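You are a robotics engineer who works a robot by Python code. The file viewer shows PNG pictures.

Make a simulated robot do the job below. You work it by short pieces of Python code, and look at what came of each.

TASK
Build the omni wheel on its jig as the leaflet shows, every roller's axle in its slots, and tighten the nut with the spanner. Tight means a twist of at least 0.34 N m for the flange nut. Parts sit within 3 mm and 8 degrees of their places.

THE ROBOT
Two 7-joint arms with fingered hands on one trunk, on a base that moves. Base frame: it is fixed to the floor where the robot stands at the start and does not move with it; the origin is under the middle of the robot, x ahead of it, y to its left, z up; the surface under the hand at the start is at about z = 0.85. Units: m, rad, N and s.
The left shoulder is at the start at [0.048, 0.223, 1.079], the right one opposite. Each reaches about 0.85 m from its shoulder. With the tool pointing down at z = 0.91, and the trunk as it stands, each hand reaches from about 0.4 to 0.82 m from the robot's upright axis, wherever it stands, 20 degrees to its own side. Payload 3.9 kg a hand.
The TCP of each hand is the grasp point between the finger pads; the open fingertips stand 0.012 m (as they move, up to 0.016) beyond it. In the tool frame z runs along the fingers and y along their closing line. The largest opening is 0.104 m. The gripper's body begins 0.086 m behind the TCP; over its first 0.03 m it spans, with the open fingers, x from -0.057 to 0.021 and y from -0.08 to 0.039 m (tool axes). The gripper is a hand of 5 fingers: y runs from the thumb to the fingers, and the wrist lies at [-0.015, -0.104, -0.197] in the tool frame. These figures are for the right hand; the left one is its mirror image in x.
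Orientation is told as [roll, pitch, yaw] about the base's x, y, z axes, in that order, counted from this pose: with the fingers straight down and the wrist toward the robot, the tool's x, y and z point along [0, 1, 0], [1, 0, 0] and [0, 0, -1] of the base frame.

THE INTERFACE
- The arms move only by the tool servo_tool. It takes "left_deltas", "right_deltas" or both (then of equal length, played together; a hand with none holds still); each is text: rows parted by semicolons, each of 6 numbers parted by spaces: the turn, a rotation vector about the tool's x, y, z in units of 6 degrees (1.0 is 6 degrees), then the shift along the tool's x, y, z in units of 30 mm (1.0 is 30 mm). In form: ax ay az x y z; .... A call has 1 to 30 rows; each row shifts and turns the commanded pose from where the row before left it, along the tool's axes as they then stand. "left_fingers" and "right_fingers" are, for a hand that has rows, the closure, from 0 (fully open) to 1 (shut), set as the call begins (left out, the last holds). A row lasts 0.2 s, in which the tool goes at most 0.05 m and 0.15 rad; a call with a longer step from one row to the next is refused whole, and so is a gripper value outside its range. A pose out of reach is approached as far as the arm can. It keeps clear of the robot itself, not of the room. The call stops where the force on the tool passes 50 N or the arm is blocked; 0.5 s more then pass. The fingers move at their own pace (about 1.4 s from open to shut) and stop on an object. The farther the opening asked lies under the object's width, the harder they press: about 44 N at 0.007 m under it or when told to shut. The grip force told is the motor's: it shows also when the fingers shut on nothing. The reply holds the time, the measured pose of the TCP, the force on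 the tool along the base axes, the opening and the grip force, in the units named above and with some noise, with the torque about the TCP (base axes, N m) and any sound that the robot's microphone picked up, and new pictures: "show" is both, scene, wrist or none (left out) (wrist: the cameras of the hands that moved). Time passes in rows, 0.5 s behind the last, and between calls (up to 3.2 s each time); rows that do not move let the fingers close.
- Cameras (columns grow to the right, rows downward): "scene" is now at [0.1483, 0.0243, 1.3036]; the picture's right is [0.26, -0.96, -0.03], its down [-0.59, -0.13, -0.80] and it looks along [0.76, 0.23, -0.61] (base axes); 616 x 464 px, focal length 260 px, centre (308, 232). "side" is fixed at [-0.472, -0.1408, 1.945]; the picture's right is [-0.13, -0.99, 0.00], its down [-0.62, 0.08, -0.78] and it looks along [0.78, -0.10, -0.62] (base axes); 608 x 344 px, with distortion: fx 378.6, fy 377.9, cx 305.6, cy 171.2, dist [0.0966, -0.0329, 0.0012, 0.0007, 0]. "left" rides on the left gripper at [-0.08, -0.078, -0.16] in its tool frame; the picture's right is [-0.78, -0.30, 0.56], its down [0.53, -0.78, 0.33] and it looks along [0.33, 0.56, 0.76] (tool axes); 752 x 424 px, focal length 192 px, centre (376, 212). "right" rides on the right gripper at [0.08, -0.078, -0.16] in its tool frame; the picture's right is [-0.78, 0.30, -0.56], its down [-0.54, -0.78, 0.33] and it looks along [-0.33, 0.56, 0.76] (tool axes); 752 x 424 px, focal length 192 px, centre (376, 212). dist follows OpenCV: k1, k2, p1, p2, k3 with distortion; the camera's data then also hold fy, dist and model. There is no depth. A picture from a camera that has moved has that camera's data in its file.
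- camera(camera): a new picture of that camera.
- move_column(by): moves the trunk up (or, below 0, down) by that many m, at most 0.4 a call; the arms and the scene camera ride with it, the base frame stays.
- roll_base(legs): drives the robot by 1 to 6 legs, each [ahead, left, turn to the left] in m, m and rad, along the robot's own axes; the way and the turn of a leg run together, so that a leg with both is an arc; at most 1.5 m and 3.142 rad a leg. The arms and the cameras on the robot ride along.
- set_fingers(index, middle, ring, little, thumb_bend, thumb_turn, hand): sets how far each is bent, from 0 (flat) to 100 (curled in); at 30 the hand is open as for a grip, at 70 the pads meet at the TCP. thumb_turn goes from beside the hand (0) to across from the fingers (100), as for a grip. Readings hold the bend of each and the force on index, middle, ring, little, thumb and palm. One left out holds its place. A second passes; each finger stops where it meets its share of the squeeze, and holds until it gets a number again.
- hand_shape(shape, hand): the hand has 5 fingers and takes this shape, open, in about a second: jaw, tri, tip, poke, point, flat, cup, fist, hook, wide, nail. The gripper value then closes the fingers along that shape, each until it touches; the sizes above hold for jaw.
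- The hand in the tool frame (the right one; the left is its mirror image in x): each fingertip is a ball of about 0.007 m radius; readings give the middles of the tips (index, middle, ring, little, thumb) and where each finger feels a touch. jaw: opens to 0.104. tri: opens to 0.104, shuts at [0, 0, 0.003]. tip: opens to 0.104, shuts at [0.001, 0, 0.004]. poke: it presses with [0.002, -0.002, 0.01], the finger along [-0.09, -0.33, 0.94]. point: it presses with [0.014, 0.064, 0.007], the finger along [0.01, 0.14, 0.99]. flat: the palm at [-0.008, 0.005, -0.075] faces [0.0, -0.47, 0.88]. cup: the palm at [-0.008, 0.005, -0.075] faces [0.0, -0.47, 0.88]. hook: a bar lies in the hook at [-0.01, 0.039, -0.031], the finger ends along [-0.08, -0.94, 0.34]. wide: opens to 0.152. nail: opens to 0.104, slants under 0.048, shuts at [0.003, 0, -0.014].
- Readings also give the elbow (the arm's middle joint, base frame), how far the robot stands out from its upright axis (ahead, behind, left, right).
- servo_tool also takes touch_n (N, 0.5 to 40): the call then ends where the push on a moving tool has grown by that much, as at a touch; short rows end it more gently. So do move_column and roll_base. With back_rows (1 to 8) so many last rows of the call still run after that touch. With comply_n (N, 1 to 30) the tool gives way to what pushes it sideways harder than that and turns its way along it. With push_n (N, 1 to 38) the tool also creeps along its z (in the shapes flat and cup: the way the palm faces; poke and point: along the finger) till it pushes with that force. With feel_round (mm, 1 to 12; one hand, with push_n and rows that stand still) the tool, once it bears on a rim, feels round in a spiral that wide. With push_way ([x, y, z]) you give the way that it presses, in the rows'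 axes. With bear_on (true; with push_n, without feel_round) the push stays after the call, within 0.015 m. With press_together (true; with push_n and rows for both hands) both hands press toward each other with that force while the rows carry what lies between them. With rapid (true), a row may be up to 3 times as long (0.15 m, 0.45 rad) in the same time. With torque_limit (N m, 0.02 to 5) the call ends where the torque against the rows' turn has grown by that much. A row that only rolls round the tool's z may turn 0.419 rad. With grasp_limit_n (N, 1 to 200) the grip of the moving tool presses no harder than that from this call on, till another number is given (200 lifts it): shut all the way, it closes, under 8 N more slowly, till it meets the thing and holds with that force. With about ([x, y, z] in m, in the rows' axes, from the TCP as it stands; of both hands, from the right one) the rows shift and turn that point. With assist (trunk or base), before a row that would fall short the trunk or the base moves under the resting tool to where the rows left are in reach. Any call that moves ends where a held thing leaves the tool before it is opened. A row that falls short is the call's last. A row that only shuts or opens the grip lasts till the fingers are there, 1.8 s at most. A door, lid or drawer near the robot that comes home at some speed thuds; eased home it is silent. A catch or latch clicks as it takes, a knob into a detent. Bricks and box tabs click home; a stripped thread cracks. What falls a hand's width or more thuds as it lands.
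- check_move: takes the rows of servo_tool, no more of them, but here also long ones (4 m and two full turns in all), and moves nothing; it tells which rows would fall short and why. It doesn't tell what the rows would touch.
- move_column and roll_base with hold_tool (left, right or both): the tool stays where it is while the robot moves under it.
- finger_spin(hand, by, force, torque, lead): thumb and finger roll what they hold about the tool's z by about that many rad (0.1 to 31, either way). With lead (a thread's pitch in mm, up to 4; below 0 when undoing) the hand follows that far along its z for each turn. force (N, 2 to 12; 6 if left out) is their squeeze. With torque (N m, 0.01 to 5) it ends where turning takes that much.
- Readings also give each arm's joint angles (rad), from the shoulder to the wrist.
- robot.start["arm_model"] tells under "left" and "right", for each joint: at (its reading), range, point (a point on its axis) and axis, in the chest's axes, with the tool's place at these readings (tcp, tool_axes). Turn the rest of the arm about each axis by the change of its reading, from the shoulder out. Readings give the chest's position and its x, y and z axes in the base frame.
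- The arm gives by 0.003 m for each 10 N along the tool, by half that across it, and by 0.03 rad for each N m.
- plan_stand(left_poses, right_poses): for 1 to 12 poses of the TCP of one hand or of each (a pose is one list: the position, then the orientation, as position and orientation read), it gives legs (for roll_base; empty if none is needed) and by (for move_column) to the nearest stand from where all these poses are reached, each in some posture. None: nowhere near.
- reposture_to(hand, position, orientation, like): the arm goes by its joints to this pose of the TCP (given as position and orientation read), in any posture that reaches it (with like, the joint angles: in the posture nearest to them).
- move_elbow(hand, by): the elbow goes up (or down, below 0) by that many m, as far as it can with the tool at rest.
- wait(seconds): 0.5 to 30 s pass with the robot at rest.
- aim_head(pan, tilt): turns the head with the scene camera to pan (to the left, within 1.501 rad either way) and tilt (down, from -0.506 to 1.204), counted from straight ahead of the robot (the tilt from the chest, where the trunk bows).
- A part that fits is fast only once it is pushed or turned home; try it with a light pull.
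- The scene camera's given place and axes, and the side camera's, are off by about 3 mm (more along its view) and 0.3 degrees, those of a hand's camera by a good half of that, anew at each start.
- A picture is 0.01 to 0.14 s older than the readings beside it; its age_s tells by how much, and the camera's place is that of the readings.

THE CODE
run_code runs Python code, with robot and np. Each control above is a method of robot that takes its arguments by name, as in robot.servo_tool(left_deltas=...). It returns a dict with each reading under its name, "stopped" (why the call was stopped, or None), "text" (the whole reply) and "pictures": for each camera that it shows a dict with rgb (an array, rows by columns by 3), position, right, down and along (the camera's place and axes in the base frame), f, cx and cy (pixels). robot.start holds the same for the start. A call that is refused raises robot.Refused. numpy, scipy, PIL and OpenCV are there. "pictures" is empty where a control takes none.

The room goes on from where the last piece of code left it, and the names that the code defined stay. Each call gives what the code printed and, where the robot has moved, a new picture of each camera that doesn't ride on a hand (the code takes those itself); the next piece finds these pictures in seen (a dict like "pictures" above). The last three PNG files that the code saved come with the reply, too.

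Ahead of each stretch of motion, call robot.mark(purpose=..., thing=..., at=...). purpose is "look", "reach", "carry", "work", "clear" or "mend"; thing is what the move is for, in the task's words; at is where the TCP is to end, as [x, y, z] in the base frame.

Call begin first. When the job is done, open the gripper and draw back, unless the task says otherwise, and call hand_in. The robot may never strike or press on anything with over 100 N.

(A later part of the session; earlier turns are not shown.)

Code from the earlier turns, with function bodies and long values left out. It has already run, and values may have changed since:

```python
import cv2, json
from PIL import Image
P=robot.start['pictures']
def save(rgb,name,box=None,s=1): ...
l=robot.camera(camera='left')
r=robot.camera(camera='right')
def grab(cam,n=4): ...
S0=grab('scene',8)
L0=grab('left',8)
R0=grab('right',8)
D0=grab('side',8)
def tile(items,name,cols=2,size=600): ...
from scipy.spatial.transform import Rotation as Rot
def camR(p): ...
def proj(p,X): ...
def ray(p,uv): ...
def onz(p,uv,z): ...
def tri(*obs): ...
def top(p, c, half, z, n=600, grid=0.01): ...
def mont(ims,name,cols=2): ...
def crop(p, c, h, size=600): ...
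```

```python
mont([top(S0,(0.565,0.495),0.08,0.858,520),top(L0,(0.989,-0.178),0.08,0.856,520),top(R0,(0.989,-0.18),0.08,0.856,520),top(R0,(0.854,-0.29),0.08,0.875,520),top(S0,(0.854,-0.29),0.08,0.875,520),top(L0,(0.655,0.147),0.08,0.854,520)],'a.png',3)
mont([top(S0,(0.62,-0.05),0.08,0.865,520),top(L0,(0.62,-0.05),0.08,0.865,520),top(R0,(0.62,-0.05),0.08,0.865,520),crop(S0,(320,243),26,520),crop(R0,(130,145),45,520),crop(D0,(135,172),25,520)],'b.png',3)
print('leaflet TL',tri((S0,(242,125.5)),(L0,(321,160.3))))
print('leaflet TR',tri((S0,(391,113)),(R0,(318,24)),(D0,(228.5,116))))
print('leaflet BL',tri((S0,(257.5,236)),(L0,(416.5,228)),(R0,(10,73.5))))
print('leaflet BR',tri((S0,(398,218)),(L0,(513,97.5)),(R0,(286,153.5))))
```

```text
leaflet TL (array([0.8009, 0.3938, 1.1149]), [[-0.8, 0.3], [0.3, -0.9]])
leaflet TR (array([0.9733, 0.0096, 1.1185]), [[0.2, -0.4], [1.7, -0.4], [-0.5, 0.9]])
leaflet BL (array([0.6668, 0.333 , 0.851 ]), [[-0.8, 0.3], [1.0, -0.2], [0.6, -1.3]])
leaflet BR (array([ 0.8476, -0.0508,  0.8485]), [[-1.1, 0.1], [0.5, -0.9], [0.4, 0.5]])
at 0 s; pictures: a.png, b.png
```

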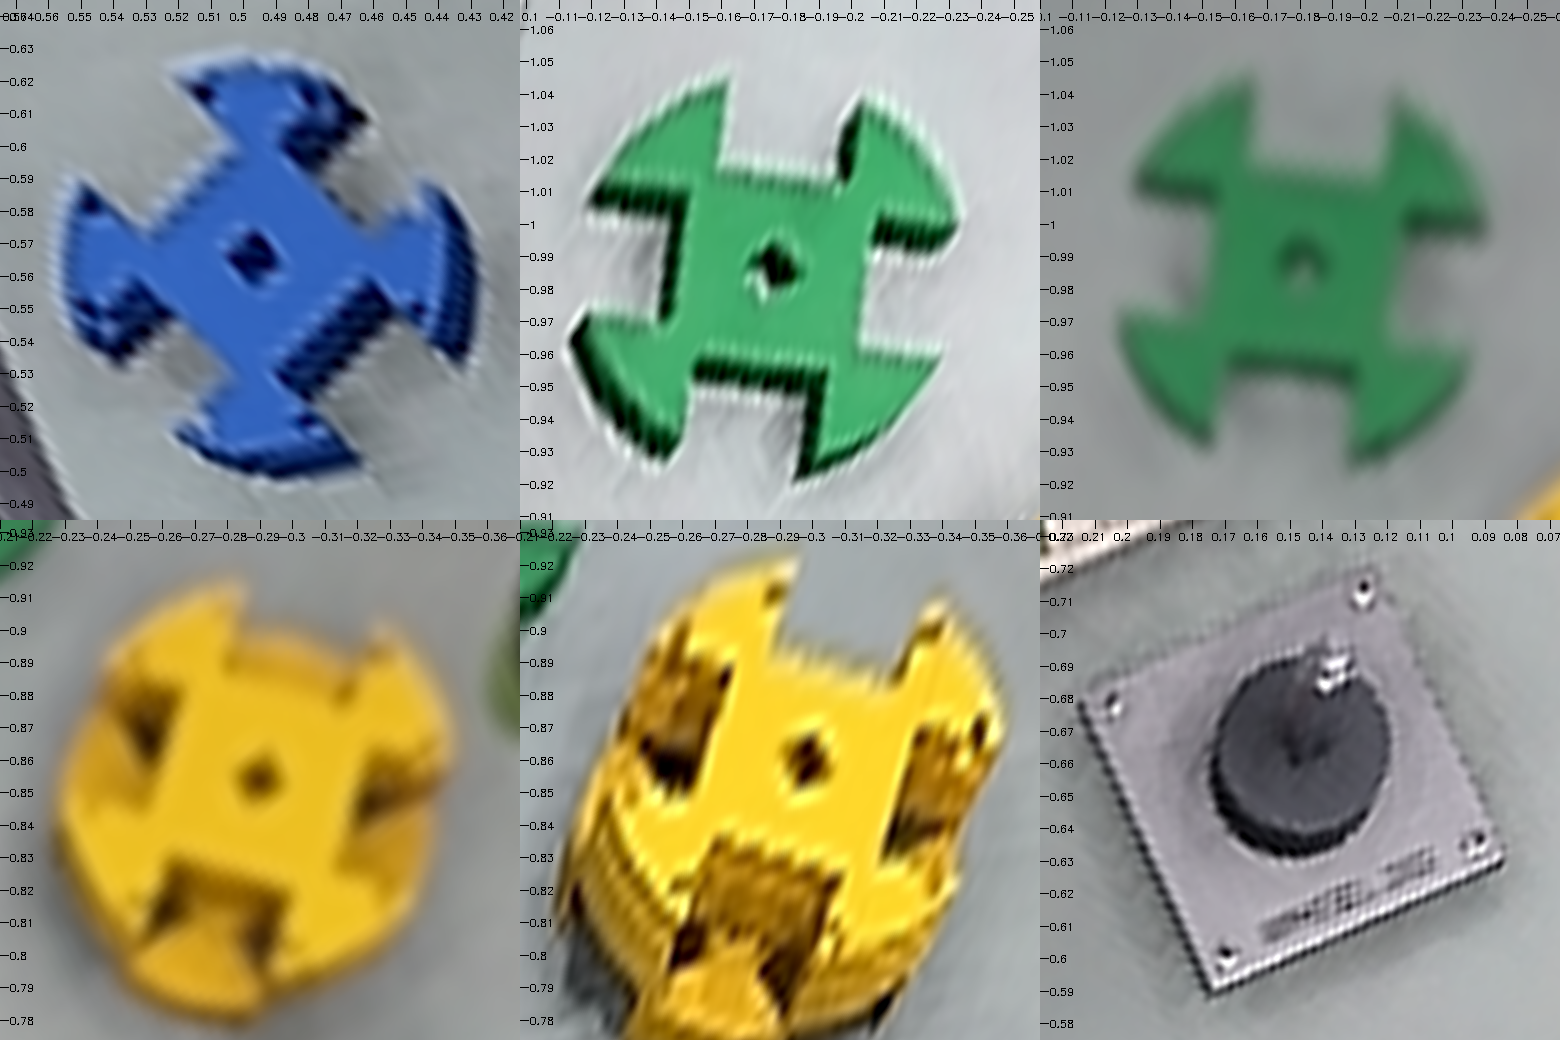

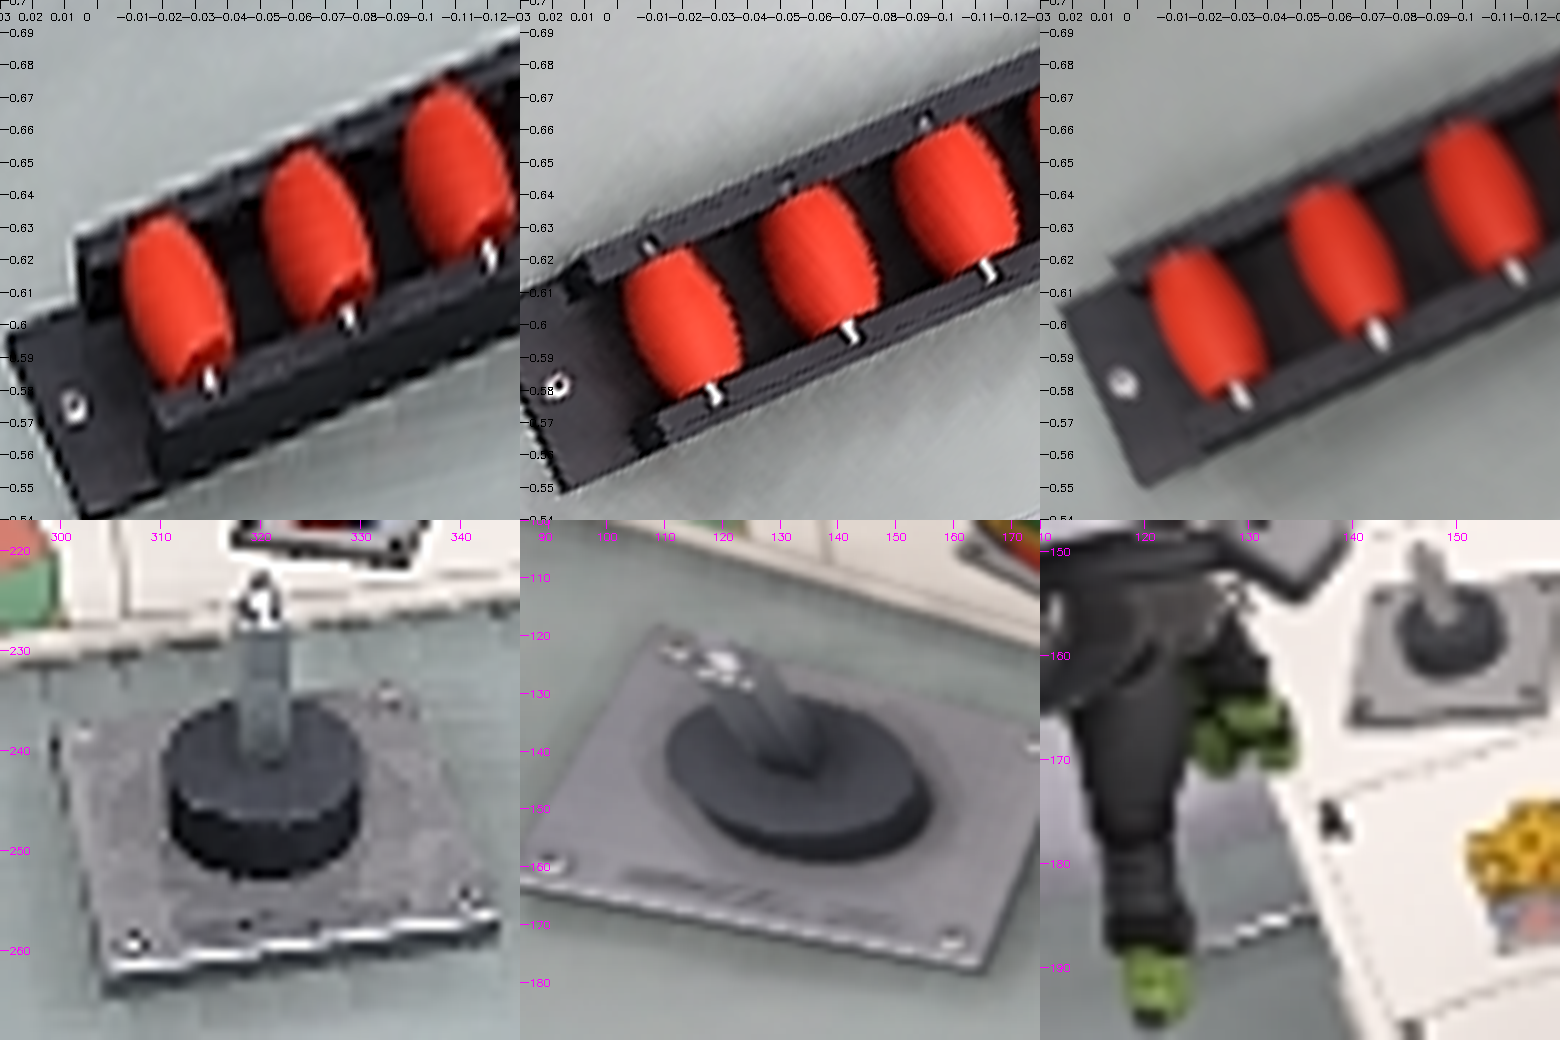

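```python
AM=robot.start['arm_model']
RD=np.array([[0,1,0],[1,0,0],[0,0,-1.]]).T
def ori2R(o): return Rot.from_euler('xyz',o).as_matrix()@RD
def R2ori(R): return Rot.from_matrix(R@RD.T).as_euler('xyz')
def Rz(a): return Rot.from_rotvec([0,0,a]).as_matrix()
def toolR(yaw,tilt=0,roll=0):
    # degrees; tilt>0: finger side up (wrist lower, fingers point forward); roll about tool y
    return Rz(np.radians(yaw))@RD@Rot.from_euler('XY',[-np.radians(tilt),np.radians(roll)]).as_matrix()
print(toolR(0,20).round(2))
def rodr(a,t):
    K=np.array([[0,-a[2],a[1]],[a[2],0,-a[0]],[-a[1],a[0],0]]); return np.eye(3)+np.sin(t)*K+(1-np.cos(t))*K@K
MA={h:{k:np.array(v,float) for k,v in AM[h].items()} for h in AM}
for h in MA: MA[h]['axis']/=np.linalg.norm(MA[h]['axis'],axis=1)[:,None]
def fk(h,q,chest):
    m=MA[h]; t,R=chest; t=np.array(t,float); R=np.array(R,float); pts=[];axs=[]
    for i in range(7):
        p=m['point'][i]; pts.append(t+R@p); axs.append(R@m['axis'][i])
        Q=rodr(m['axis'][i],q[i]-m['at'][i]); t=t+R@(p-Q@p); R=R@Q
    return t+R@m['tcp'],R@m['tool_axes'].T,np.array(pts),np.array(axs)
def chest_of(r): return (np.array(r['chest position']),np.array(r['chest axes']).T)
C0=chest_of(robot.start)
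def chest_at(x,y,hd,dz=0):
    return (np.array([x,y,dz])+Rz(hd)@(C0[0]-[0.002,0.002,0]),Rz(hd)@C0[1])
def ik(h,p,R,chest,q0,it=80):
    m=MA[h]; q=np.array(q0,float); lo,hi=m['range'].T; mid=(lo+hi)/2; hw=(hi-lo)/2
    for k in range(it):
        tp,tR,pts,axs=fk(h,q,chest)
        e=np.r_[p-tp,0.3*cv2.Rodrigues(R@tR.T)[0].ravel()]
        J=np.vstack([np.cross(axs,tp-pts).T,0.3*axs.T])
        Ji=J.T@np.linalg.inv(J@J.T+1e-4*np.eye(6))
        s=(q-mid)/hw
        dq=Ji@e+(np.eye(7)-Ji@J)@(-0.15*s**5)*(k<it-12)
        dq*=min(1,0.3/(np.abs(dq).max()+1e-9)); q=np.clip(q+dq,lo,hi)
    return q,np.linalg.norm(e),np.minimum(q-lo,hi-q).min()
PHI=np.radians(23.6)
eu=np.array([np.cos(PHI),np.sin(PHI),0]); ev=np.array([-np.sin(PHI),np.cos(PHI),0]); ez=np.array([0,0,1.])
def B(u,v,z=0): return u*eu+v*ev+z*ez
def uv(p): return np.array([np.dot(p[:2],eu[:2]),np.dot(p[:2],ev[:2])]).round(4)
for n,p in dict(jig=(.655,.147),blue=(.565,.495),nut=(.399,.401),green=(.989,-.181),yellow=(.854,-.29),r1=(.603,-.02),r8=(.745,-.34),sp=(.87,.487),e1=(.265,.46),e2=(.66,-.45)).items(): print(n,uv(np.array(p)))
# reach maps in robot frame
for h,sg in(('right',-1),):
  for dz in (0,0.1):
    for yaw in(-45,0,45,90,135):
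        print(h,'dz',dz,'yaw',yaw)
        for x in(0.75,0.65,0.55,0.45):
            row=[]
            for y in(0.2,0.1,0,-0.1,-0.2,-0.3,-0.4,-0.5):
                q,e,mg=ik(h,np.array([x,y,0.89]),toolR(yaw),chest_at(0,0,0,dz),MA[h]['at'],50)
                row.append('%4.2f'%mg if e<0.002 else ' -- ')
            print(x,' '.join(row))
```

```text
[[ 0.    0.94  0.34]
 [ 1.    0.    0.  ]
 [ 0.    0.34 -0.94]]
jig [ 0.6591 -0.1275]
blue [0.7159 0.2274]
nut [0.5262 0.2077]
green [ 0.8338 -0.5618]
yellow [ 0.6665 -0.6076]
r1 [ 0.5446 -0.2597]
r8 [ 0.5466 -0.6098]
sp [0.9922 0.098 ]
e1 [0.427  0.3154]
e2 [ 0.4246 -0.6766]
right dz 0 yaw -45
0.75  --   --   --   --  0.34 0.47 0.22  -- 
0.65  --   --  0.27 0.48 0.52 0.57 0.67 0.77
0.55  --  0.11 0.38 0.40 0.40 0.42 0.50 0.64
0.45  --  0.14 0.38 0.37 0.32 0.28 0.38 0.55
right dz 0 yaw 0
0.75  --   --   --  0.48 0.36 0.12  --   -- 
0.65  --  0.26 0.57 0.83 0.75 0.51 0.21  -- 
0.55 0.07 0.40 0.68 0.68 0.62 0.66 0.38 0.03
0.45 0.11 0.41 0.48 0.31 0.23 0.28 0.44 0.10
right dz 0 yaw 45
0.75  --   --   --   --   --   --   --   -- 
0.65  --   --   --   --   --   --   --   -- 
0.55 0.27 0.44 0.32 0.11  --   --   --   -- 
0.45 0.34 0.65 0.49 0.39 0.04  --   --   -- 
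right dz 0 yaw 90
0.75  --   --   --   --   --   --   --   -- 
0.65  --   --   --   --   --   --   --   -- 
0.55  --   --   --   --   --   --   --   -- 
0.45  --   --   --   --   --   --   --   -- 
right dz 0 yaw 135
0.75  --   --   --   --   --   --   --   -- 
0.65  --   --   --   --   --   --   --   -- 
0.55  --   --   --   --   --   --   --   -- 
0.45  --   --   --   --   --   --   --   -- 
right dz 0.1 yaw -45
0.75  --   --   --   --  0.09 0.33  --   -- 
0.65  --   --  0.24 0.55 0.63 0.65 0.64 0.70
0.55  --  0.09 0.40 0.46 0.47 0.53 0.51 0.55
0.45  --  0.13 0.39 0.38 0.35 0.35 0.42 0.49
right dz 0.1 yaw 0
0.75  --   --   --  0.49 0.38 0.10  --   -- 
0.65  --  0.23 0.55 0.67 0.69 0.59 0.25  -- 
0.55 0.05 0.37 0.58 0.51 0.51 0.60 0.47 0.05
0.45 0.09 0.38 0.53 0.35 0.28 0.33 0.48 0.19
right dz 0.1 yaw 45
0.75  --   --   --   --   --   --   --   -- 
0.65  --   --   --   --   --   --   --   -- 
0.55 0.24 0.51 0.40 0.16  --   --   --   -- 
0.45 0.32 0.62 0.54 0.44 0.08  --   --   -- 
right dz 0.1 yaw 90
0.75  --   --   --   --   --   --   --   -- 
0.65  --   --   --   --   --   --   --   -- 
0.55  --   --   --   --   --   --   --   -- 
0.45  --   --   --   --   --   --   --   -- 
right dz 0.1 yaw 135
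0.75  --   --   --   --   --   --   --   -- 
0.65  --   --   --   --   --   --   --   -- 
0.55  --   --   --   --   --   --   --   -- 
0.45  --   --   --   --   --   --   --   --
at 0 s; pictures: none, as the robot has not moved
```

```python
def rmap(h,yaw,tilt=0,dz=0,z=0.89):
    print(h,'dz',dz,'yaw',yaw,'tilt',tilt)
    sg=1 if h=='right' else -1
    for x in(0.7,0.6,0.5,0.4):
        row=[]
        for y in(0.2,0.1,0,-0.1,-0.2,-0.3,-0.4,-0.5):
            q=MA[h]['at']
            q,e,mg=ik(h,np.array([x,sg*y,z]),toolR(yaw/2,tilt),chest_at(0,0,0,dz),q,20)
            q,e,mg=ik(h,np.array([x,sg*y,z]),toolR(yaw,tilt),chest_at(0,0,0,dz),q,50)
            row.append('%4.2f'%mg if e<0.002 else ' -- ')
        print(x,' '.join(row))
rmap('right',-90); rmap('right',-90,20); rmap('right',-90,-20); rmap('right',-70); rmap('right',-135);rmap('right',45,20);rmap('right',45,-20);rmap('right',90,20);rmap('right',0,-20); rmap('right',-45,-20)
rmap('left',0);rmap('left',45);rmap('left',90);rmap('left',-45)
```

```text
right dz 0 yaw -90 tilt 0
0.7  --   --   --   --   --   --   --   -- 
0.6  --   --   --  0.16 0.21 0.24 0.28 0.37
0.5  --   --  0.16 0.23 0.24 0.20 0.18 0.22
0.4  --  0.00 0.24 0.29 0.25 0.15 0.05 0.07
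right dz 0 yaw -90 tilt 20
0.7  --   --   --   --   --   --   --   -- 
0.6  --   --   --   --  0.07 0.13 0.18 0.28
0.5  --   --   --  0.05 0.12 0.12 0.09 0.11
0.4  --   --  0.00 0.13 0.17 0.13 0.01  -- 
right dz 0 yaw -90 tilt -20
0.7  --   --   --   --   --   --   --   -- 
0.6  --   --  0.27 0.32 0.34 0.34 0.36 0.41
0.5  --  0.20 0.36 0.37 0.33 0.29 0.28 0.31
0.4  --  0.27 0.42 0.39 0.31 0.21 0.17 0.23
right dz 0 yaw -70 tilt 0
0.7  --   --   --   --  0.41 0.48 0.57 0.10
0.6  --   --  0.19 0.29 0.32 0.35 0.40 0.50
0.5  --  0.00 0.26 0.31 0.29 0.25 0.25 0.35
0.4  --  0.04 0.31 0.34 0.28 0.16 0.10 0.27
right dz 0 yaw -135 tilt 0
0.7  --   --   --   --   --   --   --   -- 
0.6  --   --   --   --   --   --  0.02  -- 
0.5  --   --   --  0.08 0.10 0.09 0.07 0.06
0.4  --  0.02 0.17 0.21 0.19 0.11 0.02  -- 
right dz 0 yaw 45 tilt 20
0.7  --   --   --   --   --   --   --   -- 
0.6 0.38 0.66 0.56 0.10  --   --   --   -- 
0.5 0.39 0.38 0.47 0.42  --   --   --   -- 
0.4 0.27 0.23 0.12 0.06 0.08  --   --   -- 
right dz 0 yaw 45 tilt -20
0.7  --   --   --   --   --   --   --   -- 
0.6  --   --   --   --   --   --   --   -- 
0.5 0.07 0.33 0.30 0.16  --   --   --   -- 
0.4 0.18 0.49 0.60 0.45 0.19  --   --   -- 
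right dz 0 yaw 90 tilt 20
0.7  --   --   --   --   --   --   --   -- 
0.6  --   --   --   --   --   --   --   -- 
0.5  --   --   --   --   --   --   --   -- 
0.4  --   --   --   --   --   --   --   -- 
right dz 0 yaw 0 tilt -20
0.7  --   --   --   --  0.10  --   --   -- 
0.6  --  0.18 0.52 0.64 0.58 0.36 0.09  -- 
0.5 0.04 0.38 0.60 0.59 0.58 0.58 0.29  -- 
0.4 0.12 0.43 0.57 0.39 0.33 0.37 0.39 0.05
right dz 0 yaw -45 tilt -20
0.7  --   --   --   --  0.39 0.34  --   -- 
0.6  --  0.05 0.44 0.48 0.49 0.50 0.53 0.59
0.5  --  0.29 0.47 0.46 0.43 0.42 0.44 0.49
0.4 0.03 0.33 0.48 0.42 0.33 0.32 0.37 0.47
left dz 0 yaw 0 tilt 0
0.7  --  0.02 0.44 0.69 0.74 0.78 0.83 0.40
0.6 0.00 0.37 0.56 0.58 0.63 0.70 0.78 0.82
0.5 0.14 0.45 0.47 0.48 0.42 0.47 0.62 0.86
0.4 0.12 0.41 0.32 0.13 0.06 0.12 0.29 0.56
left dz 0 yaw 45 tilt 0
0.7  --   --   --  0.40 0.41 0.47 0.58 0.62
0.6  --  0.04 0.27 0.29 0.30 0.34 0.43 0.56
0.5  --  0.17 0.30 0.30 0.26 0.26 0.35 0.53
0.4  --  0.14 0.36 0.32 0.17 0.13 0.21 0.40
left dz 0 yaw 90 tilt 0
0.7  --   --   --   --   --   --   --   -- 
0.6  --   --   --  0.10 0.14 0.14 0.13 0.20
0.5  --   --  0.16 0.23 0.21 0.15 0.10 0.12
0.4  --  0.00 0.01 0.01 0.05 0.11 0.01 0.04
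left dz 0 yaw -45 tilt 0
0.7  --   --  0.46 0.68 0.75 0.57  --   -- 
0.6 0.17 0.49 0.75 0.79 0.77 0.72 0.64 0.52
0.5 0.33 0.62 0.68 0.59 0.60 0.72 0.73 0.61
0.4 0.35 0.52 0.31 0.21 0.23 0.36 0.59 0.71
at 0 s; pictures: none, as the robot has not moved
```

```python
import time
PH=np.degrees(PHI)
J=B(0.659,-0.1275,0.885)
def e_(deg): return np.array([np.cos(np.radians(deg)),np.sin(np.radians(deg)),0])
def ikm(h,p,yaw,tilt,chest,hd,roll=0):
    q=MA[h]['at']
    q,e,mg=ik(h,p,toolR((yaw+hd)/2,tilt,roll),chest,q,14)
    q,e,mg=ik(h,p,toolR(yaw,tilt,roll),chest,q,40)
    return (mg if e<0.002 else -e*5),q
def evalstand(u,v,hd,dz=0):
    s=B(u,v); ch=chest_at(s[0],s[1],np.radians(hd),dz); out={}
    for psi in(0,-90,-45,45,-135):
        for sg in(1,-1):
            out[(psi,sg)]=ikm('right',J-sg*0.044*e_(PH+psi)+[0,0,0.0 if psi%90==0 else .025],PH+psi,sg*18,ch,hd)[0]
    for k in(0,3,7): out['r%d'%k]=ikm('right',B(.545,-.26-.05*k,.87),PH-90,0,ch,hd)[0]
    return out
t=time.time()
for hd in(0,12,23.6,35):
  for u in(0.06,0.14):
    for v in(-0.15,-0.05,0.05,0.15):
        o=evalstand(u,v,hd); print(hd,u,v,' '.join('%5.2f'%x for x in o.values()))
print(list(o.keys()),time.time()-t)
```

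```text
0 0.06 -0.15  0.16 -1.34 -1.82 -1.28 -1.09 -1.30  0.02 -1.72 -2.11 -0.85  0.06  0.27  0.35
0 0.06 -0.05  0.39 -0.61 -1.52 -0.74 -0.19 -0.73 -0.43 -1.04 -1.71 -0.42  0.25  0.30  0.46
0 0.06 0.05  0.36 -0.18 -1.39 -0.12  0.21 -0.09 -0.91 -1.08 -1.21 -0.25  0.29  0.35  0.54
0 0.06 0.15  0.43 -0.26 -0.61 -0.02  0.47 -0.09 -1.37 -1.53 -0.89 -0.03  0.32  0.46 -0.23
0 0.14 -0.15  0.21 -0.40 -1.72 -0.24 -0.72 -0.26  0.55 -0.89 -1.90 -0.35  0.16  0.31  0.29
0 0.14 -0.05  0.33  0.18 -1.12  0.21  0.01  0.21  0.11 -0.47 -1.46  0.17  0.31  0.29  0.37
0 0.14 0.05  0.27  0.40 -0.37  0.34  0.29  0.44 -0.55 -0.61 -1.11  0.22  0.30  0.29  0.52
0 0.14 0.15  0.34  0.26  0.10  0.35  0.42  0.53 -1.05 -0.91 -0.57  0.22  0.28  0.37  0.55
12 0.06 -0.15  0.39 -0.18 -1.34 -0.37 -0.37 -0.45  0.36 -0.66 -1.57 -0.54  0.22  0.26  0.27
12 0.06 -0.05  0.33  0.21 -1.18  0.27  0.18  0.28 -0.06 -0.96 -1.14  0.11  0.26  0.25  0.36
12 0.06 0.05  0.29  0.29 -0.68  0.31  0.38  0.50 -0.65 -0.97 -0.84  0.15  0.25  0.27  0.53
12 0.06 0.15  0.36  0.11  0.11  0.34  0.42  0.53 -1.13 -1.34 -0.63  0.15  0.25  0.36 -0.02
12 0.14 -0.15  0.40  0.24 -1.47  0.24 -0.16  0.26  0.61 -0.07 -1.43  0.20  0.29  0.27  0.18
12 0.14 -0.05  0.31  0.51 -0.48  0.32  0.20  0.44  0.31 -0.11 -1.03  0.25  0.29  0.21  0.26
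12 0.14 0.05  0.23  0.63  0.04  0.32  0.33  0.46 -0.33 -0.30 -0.71  0.25  0.24  0.18  0.43
12 0.14 0.15  0.30  0.43  0.12  0.32  0.31  0.48 -0.91 -0.60 -0.52  0.22  0.19  0.26  0.65
23.6 0.06 -0.15  0.41  0.34 -1.02  0.24  0.12  0.38  0.50 -0.40 -1.11  0.13  0.24  0.20  0.16
23.6 0.06 -0.05  0.29  0.62 -0.23  0.28  0.29  0.43  0.13 -0.35 -0.83  0.18  0.23  0.16  0.27
23.6 0.06 0.05  0.25  0.50  0.02  0.29  0.30  0.45 -0.49 -0.51 -0.77  0.19  0.18  0.16  0.45
23.6 0.06 0.15  0.33  0.31  0.09  0.30  0.30  0.48 -1.01 -0.80 -0.61  0.17  0.15  0.27  0.68
23.6 0.14 -0.15  0.45  0.55 -0.59  0.30  0.11  0.40  0.43  0.16 -1.01  0.26  0.28  0.19  0.06
23.6 0.14 -0.05  0.24  0.61 -0.01  0.31  0.28  0.41  0.38  0.09 -0.79  0.27  0.24  0.08  0.21
23.6 0.14 0.05  0.14  0.61  0.08  0.28  0.27  0.40 -0.21 -0.09 -0.71  0.23  0.14  0.06  0.42
23.6 0.14 0.15  0.16  0.53  0.12  0.25  0.19  0.40 -0.87 -0.41 -0.31  0.17  0.05  0.21  0.62
35 0.06 -0.15  0.38  0.61 -0.31  0.26  0.22  0.38  0.55  0.00 -0.98  0.20  0.21  0.11  0.08
35 0.06 -0.05  0.24  0.61 -0.03  0.26  0.24  0.39  0.20 -0.08 -0.85  0.20  0.15  0.02  0.28
35 0.06 0.05  0.22  0.61  0.04  0.24  0.20  0.39 -0.42 -0.30 -0.65  0.16  0.05  0.08  0.48
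35 0.06 0.15  0.30  0.40  0.07  0.23  0.16  0.40 -1.19 -0.61 -0.49  0.11  0.02  0.28  0.67
35 0.14 -0.15  0.29  0.56 -0.10  0.30  0.22  0.37  0.26  0.31 -0.86  0.28  0.25  0.06  0.11
35 0.14 -0.05  0.08  0.54  0.03  0.26  0.25  0.34  0.22  0.21 -0.74  0.24  0.15 -0.13  0.39
35 0.14 0.05 -0.03  0.54  0.09  0.20  0.18  0.31 -0.20  0.03 -0.27  0.16 -0.02  0.11  0.59
35 0.14 0.15  0.03  0.56  0.07  0.15  0.05  0.31 -1.00 -0.31 -0.12  0.05 -0.05  0.39  0.75
[(0, 1), (0, -1), (-90, 1), (-90, -1), (-45, 1), (-45, -1), (45, 1), (45, -1), (-135, 1), (-135, -1), 'r0', 'r3', 'r7'] 9.469598293304443
at 0 s; pictures: none, as the robot has not moved
```

```python
QF=MA['right']['at']+np.array([0,0,0,0,np.pi,0,np.pi]); QF[5]*=-1
def ikb(h,p,yaw,tilt,chest,hd,q0,roll=0):
    q,e,mg=ik(h,p,toolR((yaw+hd)/2,tilt,roll),chest,q0,14)
    q,e,mg=ik(h,p,toolR(yaw,tilt,roll),chest,q,40)
    return (mg if e<0.002 else -e*5),q
def evalstand(u,v,hd,dz,q0,psis,pick):
    s=B(u,v); ch=chest_at(s[0],s[1],np.radians(hd),dz); out={}
    for psi in psis:
        for sg in(1,-1):
            out[(psi,sg)]=ikb('right',J-sg*0.044*e_(PH+psi)+[0,0,0.0 if psi%90==0 else .025],PH+psi,sg*18,ch,hd,q0)[0]
    for k in(0,3,7): out['r%d'%k]=ikb('right',B(.545,-.26-.05*k,.87),PH+pick,0,ch,hd,q0)[0]
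    return out
for dz in(0.1,0.18):
 for hd in(12,23.6,35):
  for u in(0.14,):
    for v in(-0.15,-0.05,0.05):
        o=evalstand(u,v,hd,dz,MA['right']['at'],(0,-90,-45,45),-90); print(dz,hd,u,v,' '.join('%5.2f'%x for x in o.values()))
print(list(o.keys()))
for dz in(0,):
 for hd in(12,23.6,35):
  for u in(0.06,0.14,):
    for v in(-0.35,-0.25,-0.15,-0.05):
        o=evalstand(u,v,hd,dz,QF,(0,90,-45,45,135),90); print(dz,hd,u,v,' '.join('%5.2f'%x for x in o.values()))
print(list(o.keys()))
```

```text
0.1 12 0.14 -0.15  0.23  0.22 -1.76  0.24 -0.20  0.25  0.40 -0.06  0.29  0.29  0.29
0.1 12 0.14 -0.05  0.06  0.50 -0.62  0.38  0.17  0.53  0.50 -0.10  0.30  0.25  0.42
0.1 12 0.14 0.05 -0.11  0.66  0.06  0.40  0.32  0.56 -0.35 -0.31  0.26  0.29  0.57
0.1 23.6 0.14 -0.15  0.24  0.54 -1.15  0.36  0.10  0.48  0.30  0.18  0.30  0.22  0.24
0.1 23.6 0.14 -0.05  0.02  0.73  0.00  0.37  0.26  0.49  0.45  0.10  0.26  0.16  0.43
0.1 23.6 0.14 0.05 -0.24  0.75  0.10  0.36  0.25  0.50 -0.03 -0.08  0.18  0.24  0.60
0.1 35 0.14 -0.15  0.23  0.67 -0.10  0.35  0.21  0.44  0.22  0.34  0.28  0.13  0.33
0.1 35 0.14 -0.05 -0.05  0.67  0.06  0.33  0.23  0.43  0.30  0.23  0.19  0.11  0.58
0.1 35 0.14 0.05 -0.38  0.71  0.12  0.31  0.17  0.44 -0.03  0.04  0.08  0.33  0.69
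0.18 12 0.14 -0.15  0.08  0.17 -1.23  0.20 -0.26  0.22  0.24 -0.15  0.28  0.30  0.41
0.18 12 0.14 -0.05 -0.07  0.46 -1.22  0.45  0.16  0.50  0.41 -0.16  0.30  0.32  0.49
0.18 12 0.14 0.05 -0.42  0.65  0.07  0.47  0.34  0.66  0.39 -0.36  0.30  0.41  0.53
0.18 23.6 0.14 -0.15  0.10  0.50 -1.02  0.41  0.09  0.53  0.14  0.15  0.29  0.25  0.39
0.18 23.6 0.14 -0.05 -0.09  0.77  0.03  0.42  0.25  0.57  0.31  0.09  0.27  0.26  0.49
0.18 23.6 0.14 0.05 -0.57  0.79  0.11  0.44  0.27  0.60  0.41 -0.10  0.24  0.39  0.56
0.18 35 0.14 -0.15  0.10  0.77 -0.32  0.40  0.20  0.51  0.05  0.34  0.28  0.19  0.48
0.18 35 0.14 -0.05 -0.13  0.74  0.06  0.40  0.23  0.52  0.21  0.24  0.22  0.26  0.55
0.18 35 0.14 0.05 -0.75  0.75  0.14  0.41  0.19  0.56  0.39  0.04  0.20  0.48  0.64
[(0, 1), (0, -1), (-90, 1), (-90, -1), (-45, 1), (-45, -1), (45, 1), (45, -1), 'r0', 'r3', 'r7']
0 12 0.06 -0.35 -0.72 -1.79 -0.67 -1.81 -2.38 -1.74  0.17 -1.79 -1.00 -1.67  0.34  0.69  0.51
0 12 0.06 -0.25  0.13 -1.20  0.01 -1.14 -1.40 -1.17  0.46 -1.21 -0.64 -0.82  0.59  0.61  0.38
0 12 0.06 -0.15  0.43 -0.18  0.33 -0.55 -0.33 -0.47  0.72 -0.29 -0.59 -0.60  0.65  0.51  0.22
0 12 0.06 -0.05  0.62  0.20  0.49 -0.09  0.16  0.27  0.90  0.02 -0.55  0.01  0.56  0.38 -0.17
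0 12 0.14 -0.35 -0.53 -1.60  0.14 -1.78 -1.89 -1.47  0.26 -1.74 -0.81 -1.76  0.46  0.72  0.58
0 12 0.14 -0.25  0.15 -0.46  0.42 -0.46 -1.01 -0.32  0.55 -0.45 -0.43 -0.95  0.73  0.68  0.45
0 12 0.14 -0.15  0.39  0.23  0.63  0.13 -0.11  0.26  0.61  0.17 -0.25  0.13  0.70  0.58  0.30
0 12 0.14 -0.05  0.40  0.51  0.65  0.43  0.18  0.37  0.56  0.46 -0.24  0.35  0.63  0.45  0.12
0 23.6 0.06 -0.35  0.04 -0.73  0.20 -1.00 -1.50 -1.04  0.44 -0.95 -0.61 -1.00  0.62  0.73  0.56
0 23.6 0.06 -0.25  0.37 -0.15  0.51 -0.48 -0.70 -0.45  0.73 -0.36 -0.48 -0.42  0.76  0.65  0.43
0 23.6 0.06 -0.15  0.44  0.33  0.71  0.19  0.10  0.34  0.74  0.24 -0.39  0.19  0.70  0.56  0.28
0 23.6 0.06 -0.05  0.51  0.55  0.58  0.50  0.14  0.35  0.70  0.56 -0.35  0.29  0.61  0.43  0.03
0 23.6 0.14 -0.35  0.05 -0.55  0.46 -0.88 -1.42 -0.78  0.49 -1.13 -0.34 -1.14  0.71  0.53  0.61
0 23.6 0.14 -0.25  0.29  0.23  0.72  0.11 -0.39  0.25  0.58  0.16 -0.15  0.10  0.58  0.52  0.55
0 23.6 0.14 -0.15  0.28  0.51  0.87  0.46  0.14  0.33  0.43  0.50 -0.05  0.40  0.51  0.61  0.39
0 23.6 0.14 -0.05  0.24  0.51  0.72  0.55  0.19  0.34  0.38  0.58 -0.15  0.39  0.56  0.55  0.18
0 35 0.06 -0.35  0.30 -0.27  0.60 -0.37 -1.37 -0.24  0.70 -0.33 -0.43 -0.39  0.83  0.67  0.67
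0 35 0.06 -0.25  0.33  0.37  0.85  0.20  0.04  0.29  0.69  0.27 -0.29  0.19  0.71  0.68  0.57
0 35 0.06 -0.15  0.33  0.51  0.78  0.54  0.12  0.31  0.55  0.57 -0.18  0.34  0.66  0.67  0.38
0 35 0.06 -0.05  0.34  0.51  0.65  0.52  0.13  0.32  0.52  0.56 -0.28  0.33  0.70  0.57  0.12
0 35 0.14 -0.35  0.24  0.17  0.77 -0.02 -0.80  0.19  0.65  0.08 -0.12 -0.14  0.56  0.36  0.47
0 35 0.14 -0.25  0.20  0.47  0.90  0.45  0.06  0.30  0.40  0.50  0.19  0.43  0.40  0.36  0.63
0 35 0.14 -0.15  0.17  0.47  0.82  0.58  0.17  0.31  0.26  0.57  0.16  0.43  0.35  0.47  0.49
0 35 0.14 -0.05  0.08  0.47  0.82  0.56  0.18  0.30  0.22  0.56  0.08  0.40  0.40  0.63  0.26
[(0, 1), (0, -1), (90, 1), (90, -1), (-45, 1), (-45, -1), (45, 1), (45, -1), (135, 1), (135, -1), 'r0', 'r3', 'r7']
at 0 s; pictures: none, as the robot has not moved
```

```python
def base_leg(cur,goal):
    th=goal[2]-cur[2]; d=(Rz(-cur[2])@np.array([goal[0]-cur[0],goal[1]-cur[1],0]))[:2]
    if abs(th)<1e-4: return [float(d[0]),float(d[1]),float(th)]
    V=np.array([[np.sin(th),-(1-np.cos(th))],[1-np.cos(th),np.sin(th)]])/th
    a=np.linalg.solve(V,d); return [float(a[0]),float(a[1]),float(th)]
ST=dict(robot.start)
def upd(r):
    global ST
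    ST={**ST,**{k:v for k,v in r.items() if k!='pictures'}}; return r
s=B(0.14,-0.12); leg=base_leg(ST['robot x, y, heading'],[s[0],s[1],PHI]); print(leg)
hp=s+Rz(PHI)@np.array([0.517,0.3,1.172])
robot.mark(purpose='reach',thing='blue plate',at=[float(x) for x in hp])
r=upd(robot.roll_base(legs=[leg])); print(r['text'])
S1a=grab('scene',4)
robot.mark(purpose='look',thing='jig and parts',at=ST['left_position'])
r=upd(robot.aim_head(pan=0.0,tilt=0.68)); print(r['text'])
S1=grab('scene',6); L1=grab('left',6); R1=grab('right',6); D1=grab('side',6)
save(L1['rgb'],'l.png',s=2); save(R1['rgb'],'r.png',s=2)
```

```text
[0.1604473561657036, -0.09087137233698309, 0.4138977034706618]
time: 2.1
left_position: [0.5241, 0.4359, 1.1712]
left_orientation: [0.0, 0.005, 0.423]
left_contact_force: [0.0, 0.8, -0.5]
left_torque: [-0.01, -0.02, 0.01]
left_gripper_width: 0.1036
left_gripper_force: 0.1
left_shape: jaw
left_bend: [30.0, 30.0, 30.0, 30.0, 30.0, 97.0]
left_finger forces: [0.0, 0.1, 0.1, 0.0, 0.0, 0.0]
left_fingertips: [[-0.0063, 0.058, 0.003], [0.011, 0.0583, 0.0043], [0.0283, 0.0599, 0.0], [0.043, 0.0573, -0.0192], [-0.0004, -0.0584, 0.0026]]
left_joint angles: [1.831, 0.771, -0.717, 1.566, 1.166, -2.012, 0.543]
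left_elbow: [0.2535, 0.4701, 1.1237]
right_position: [0.7906, -0.0327, 1.1947]
right_orientation: [0.0, 0.006, 0.424]
right_contact_force: [0.1, -0.5, 0.0]
right_torque: [-0.02, -0.03, -0.01]
right_gripper_width: 0.1035
right_gripper_force: 0.0
right_shape: jaw
right_bend: [30.0, 30.0, 30.0, 30.0, 30.0, 97.0]
right_finger forces: [0.0, 0.0, 0.0, 0.0, 0.1, 0.0]
right_fingertips: [[0.0054, 0.0581, 0.0033], [-0.0106, 0.0596, 0.0042], [-0.0285, 0.0594, -0.0002], [-0.0436, 0.0575, -0.0188], [0.0003, -0.0591, 0.0026]]
right_joint angles: [2.039, 0.616, -1.021, 1.326, -1.915, 1.854, -2.552]
right_elbow: [0.6175, -0.2883, 1.1815]
trunk travel left (down, up): [-0.2, 0.191]
robot x, y, heading: [0.1705, -0.0536, 0.419]
stands out: [0.646, 0.414, 0.522, 0.478]
chest position: [0.1838, -0.0466, 1.0826]
chest axes: [[0.9032, 0.4076, -0.1345], [-0.4113, 0.9115, -0.0002], [0.1225, 0.0555, 0.9909]]
head pan, tilt: [0.267, 0.522]
time: 3.3
left_position: [0.5223, 0.4342, 1.1707]
left_orientation: [0.0, 0.003, 0.423]
left_contact_force: [-0.7, -0.6, -1.0]
left_torque: [0.0, -0.03, -0.03]
left_gripper_width: 0.1036
left_gripper_force: 0.1
left_shape: jaw
left_bend: [30.0, 30.0, 30.0, 30.0, 30.0, 97.0]
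left_finger forces: [0.1, 0.0, 0.0, 0.0, 0.0, 0.0]
left_fingertips: [[-0.0063, 0.058, 0.003], [0.011, 0.0583, 0.0043], [0.0283, 0.0599, 0.0], [0.043, 0.0573, -0.0192], [-0.0004, -0.0584, 0.0026]]
left_joint angles: [1.829, 0.771, -0.717, 1.564, 1.164, -2.011, 0.543]
left_elbow: [0.2535, 0.4701, 1.1237]
right_position: [0.7885, -0.0337, 1.1953]
right_orientation: [0.0, 0.004, 0.424]
right_contact_force: [0.4, 0.3, 0.6]
right_torque: [0.0, 0.0, -0.01]
right_gripper_width: 0.1035
right_gripper_force: 0.2
right_shape: jaw
right_bend: [30.0, 30.0, 30.0, 30.0, 30.0, 97.0]
right_finger forces: [0.0, 0.1, 0.1, 0.0, 0.0, 0.0]
right_fingertips: [[0.0054, 0.0581, 0.0033], [-0.0106, 0.0596, 0.0042], [-0.0285, 0.0594, -0.0002], [-0.0436, 0.0575, -0.0188], [0.0003, -0.0591, 0.0026]]
right_joint angles: [2.039, 0.618, -1.021, 1.328, -1.915, 1.852, -2.55]
right_elbow: [0.6175, -0.2883, 1.1815]
trunk travel left (down, up): [-0.2, 0.191]
robot x, y, heading: [0.1705, -0.0537, 0.419]
stands out: [0.645, 0.414, 0.522, 0.478]
chest position: [0.1834, -0.0473, 1.0837]
chest axes: [[0.9033, 0.4077, -0.1334], [-0.4114, 0.9115, -0.0003], [0.1215, 0.0552, 0.9911]]
head pan, tilt: [0.002, 0.681]
at 3 s; pictures: scene, side, l.png, r.png
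```

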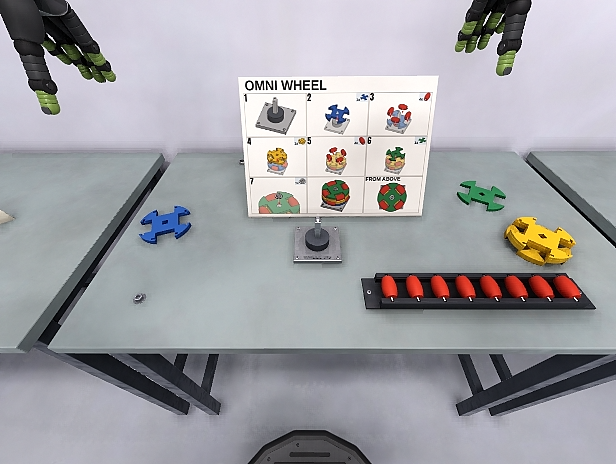

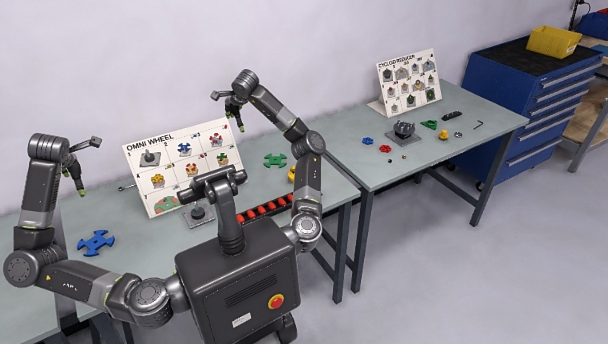

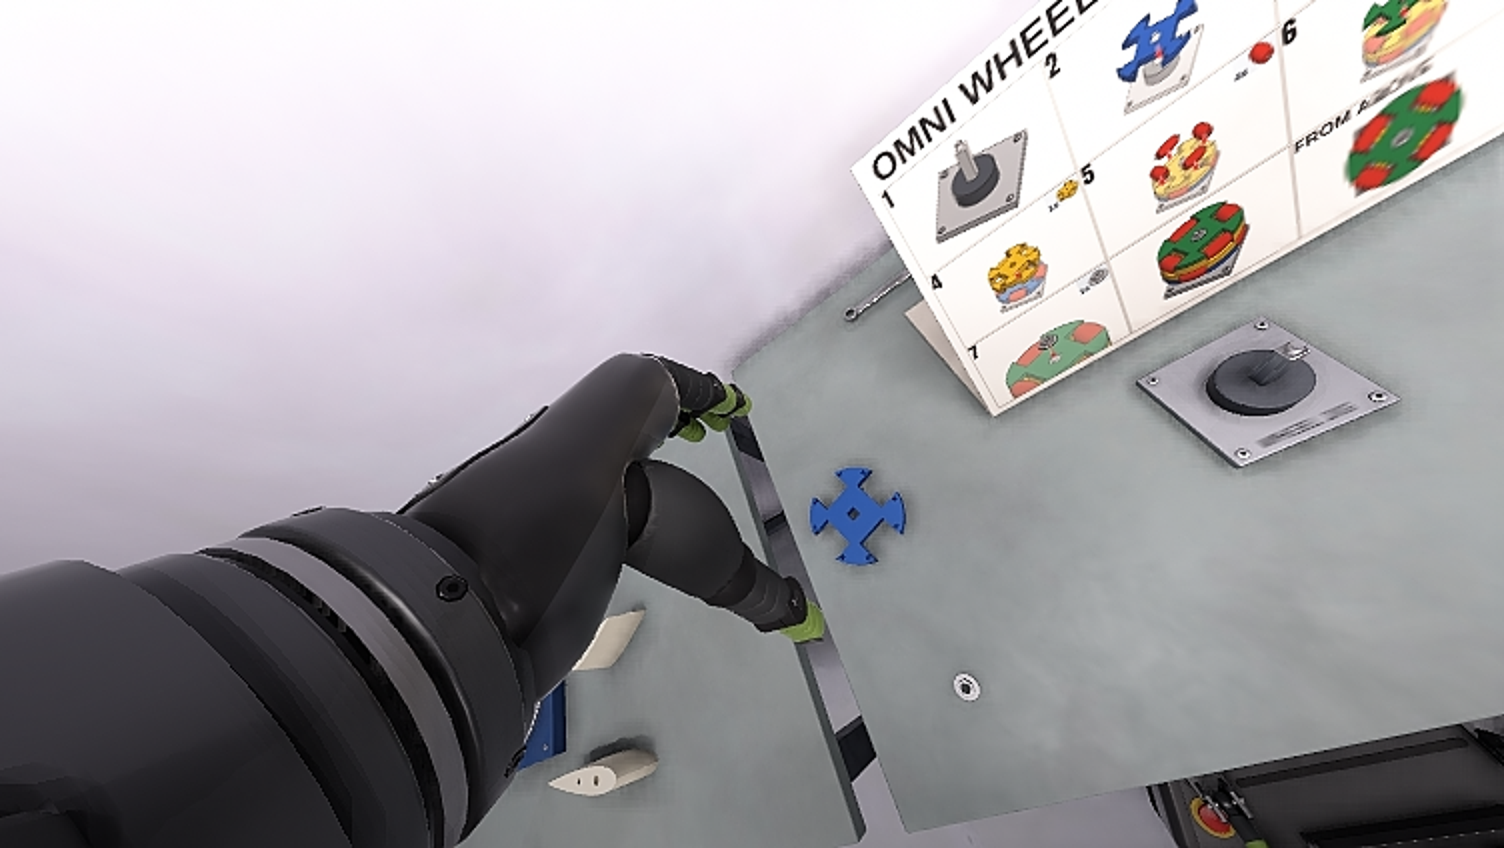

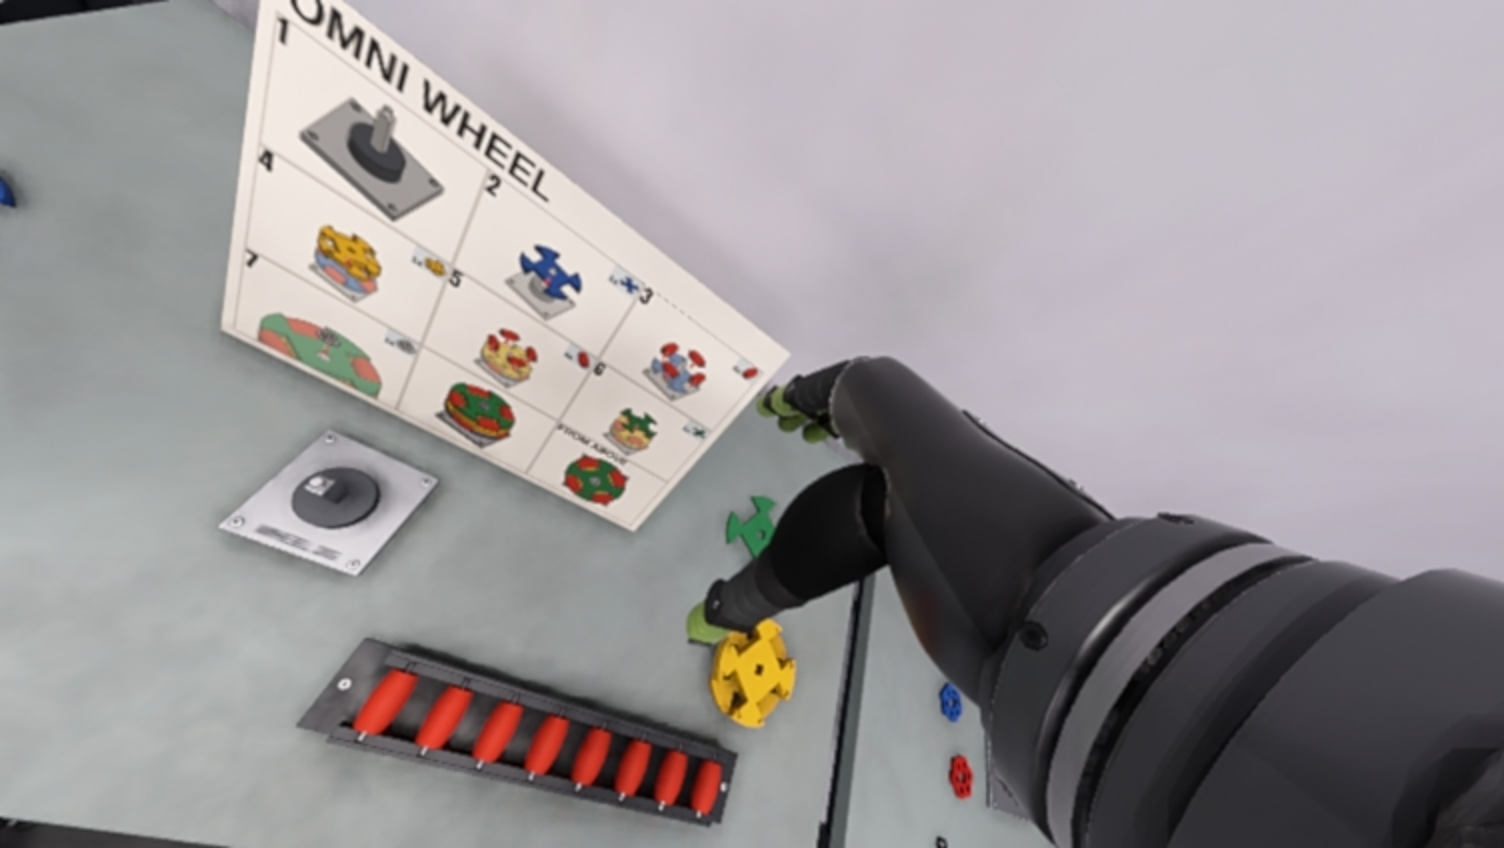

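```python
def grab(cam,n=4):
    ps=[robot.camera(camera=cam)['pictures'][cam] for i in range(n)]
    p=dict(ps[-1]); p['rgb']=np.mean([q['rgb'].astype(float) for q in ps],0).round().astype(np.uint8)
    for k in('position','right','down','along'): p[k]=np.mean([q[k] for q in ps],0)
    p['cam']=cam; p['sd']=np.std([q['position'] for q in ps],0)
    return p
V=dict(S0=S0,L0=L0,R0=R0,D0=D0,S1=S1,L1=L1,R1=R1,D1=D1)
for k,p in V.items(): p['cam']=dict(S='scene',L='left',R='right',D='side')[k[0]]
t_=grab('left',4); print(t_['sd'],t_['position'],L1['position'])
OFF={c:np.zeros(6) for c in('scene','left','right','side')}
def cor(p,off=None):
    if p.get('corrected'): p=p['raw']
    o=OFF[p['cam']] if off is None else off
    R=camR(p); q=dict(p); q['raw']=p; q['corrected']=True
    q['position']=p['position']+o[:3]@R
    R2=cv2.Rodrigues(o[3:].astype(float))[0].T@R
    q['right'],q['down'],q['along']=R2
    return q
jc=np.array([0.6552,0.1465,0.855]); a=np.radians(24.3)
scr=[jc+Rz(a)@np.array([sx*.042,sy*.042,0]) for sx,sy in((-1,1),(-1,-1),(1,-1),(1,1))]
ims=[]
for k in('S0','L0','R0','S1','L1','R1'):
    ims.append(top(V[k],jc,0.075,0.855,520))
mont(ims,'a.png',3)
mont([crop(L1,(635,195),72,780),crop(R1,(165,250),60,780)],'b.png')
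mont([crop(L1,(428,258),28,600),crop(L1,(445,150),30,600),crop(L1,(483,343),12,600),crop(S1,(318,240),28,600)],'c.png')
```

```text
[0. 0. 0.] [0.4844 0.3313 1.3318] [0.4844 0.3313 1.3318]
at 3 s; pictures: a.png, b.png, c.png
```

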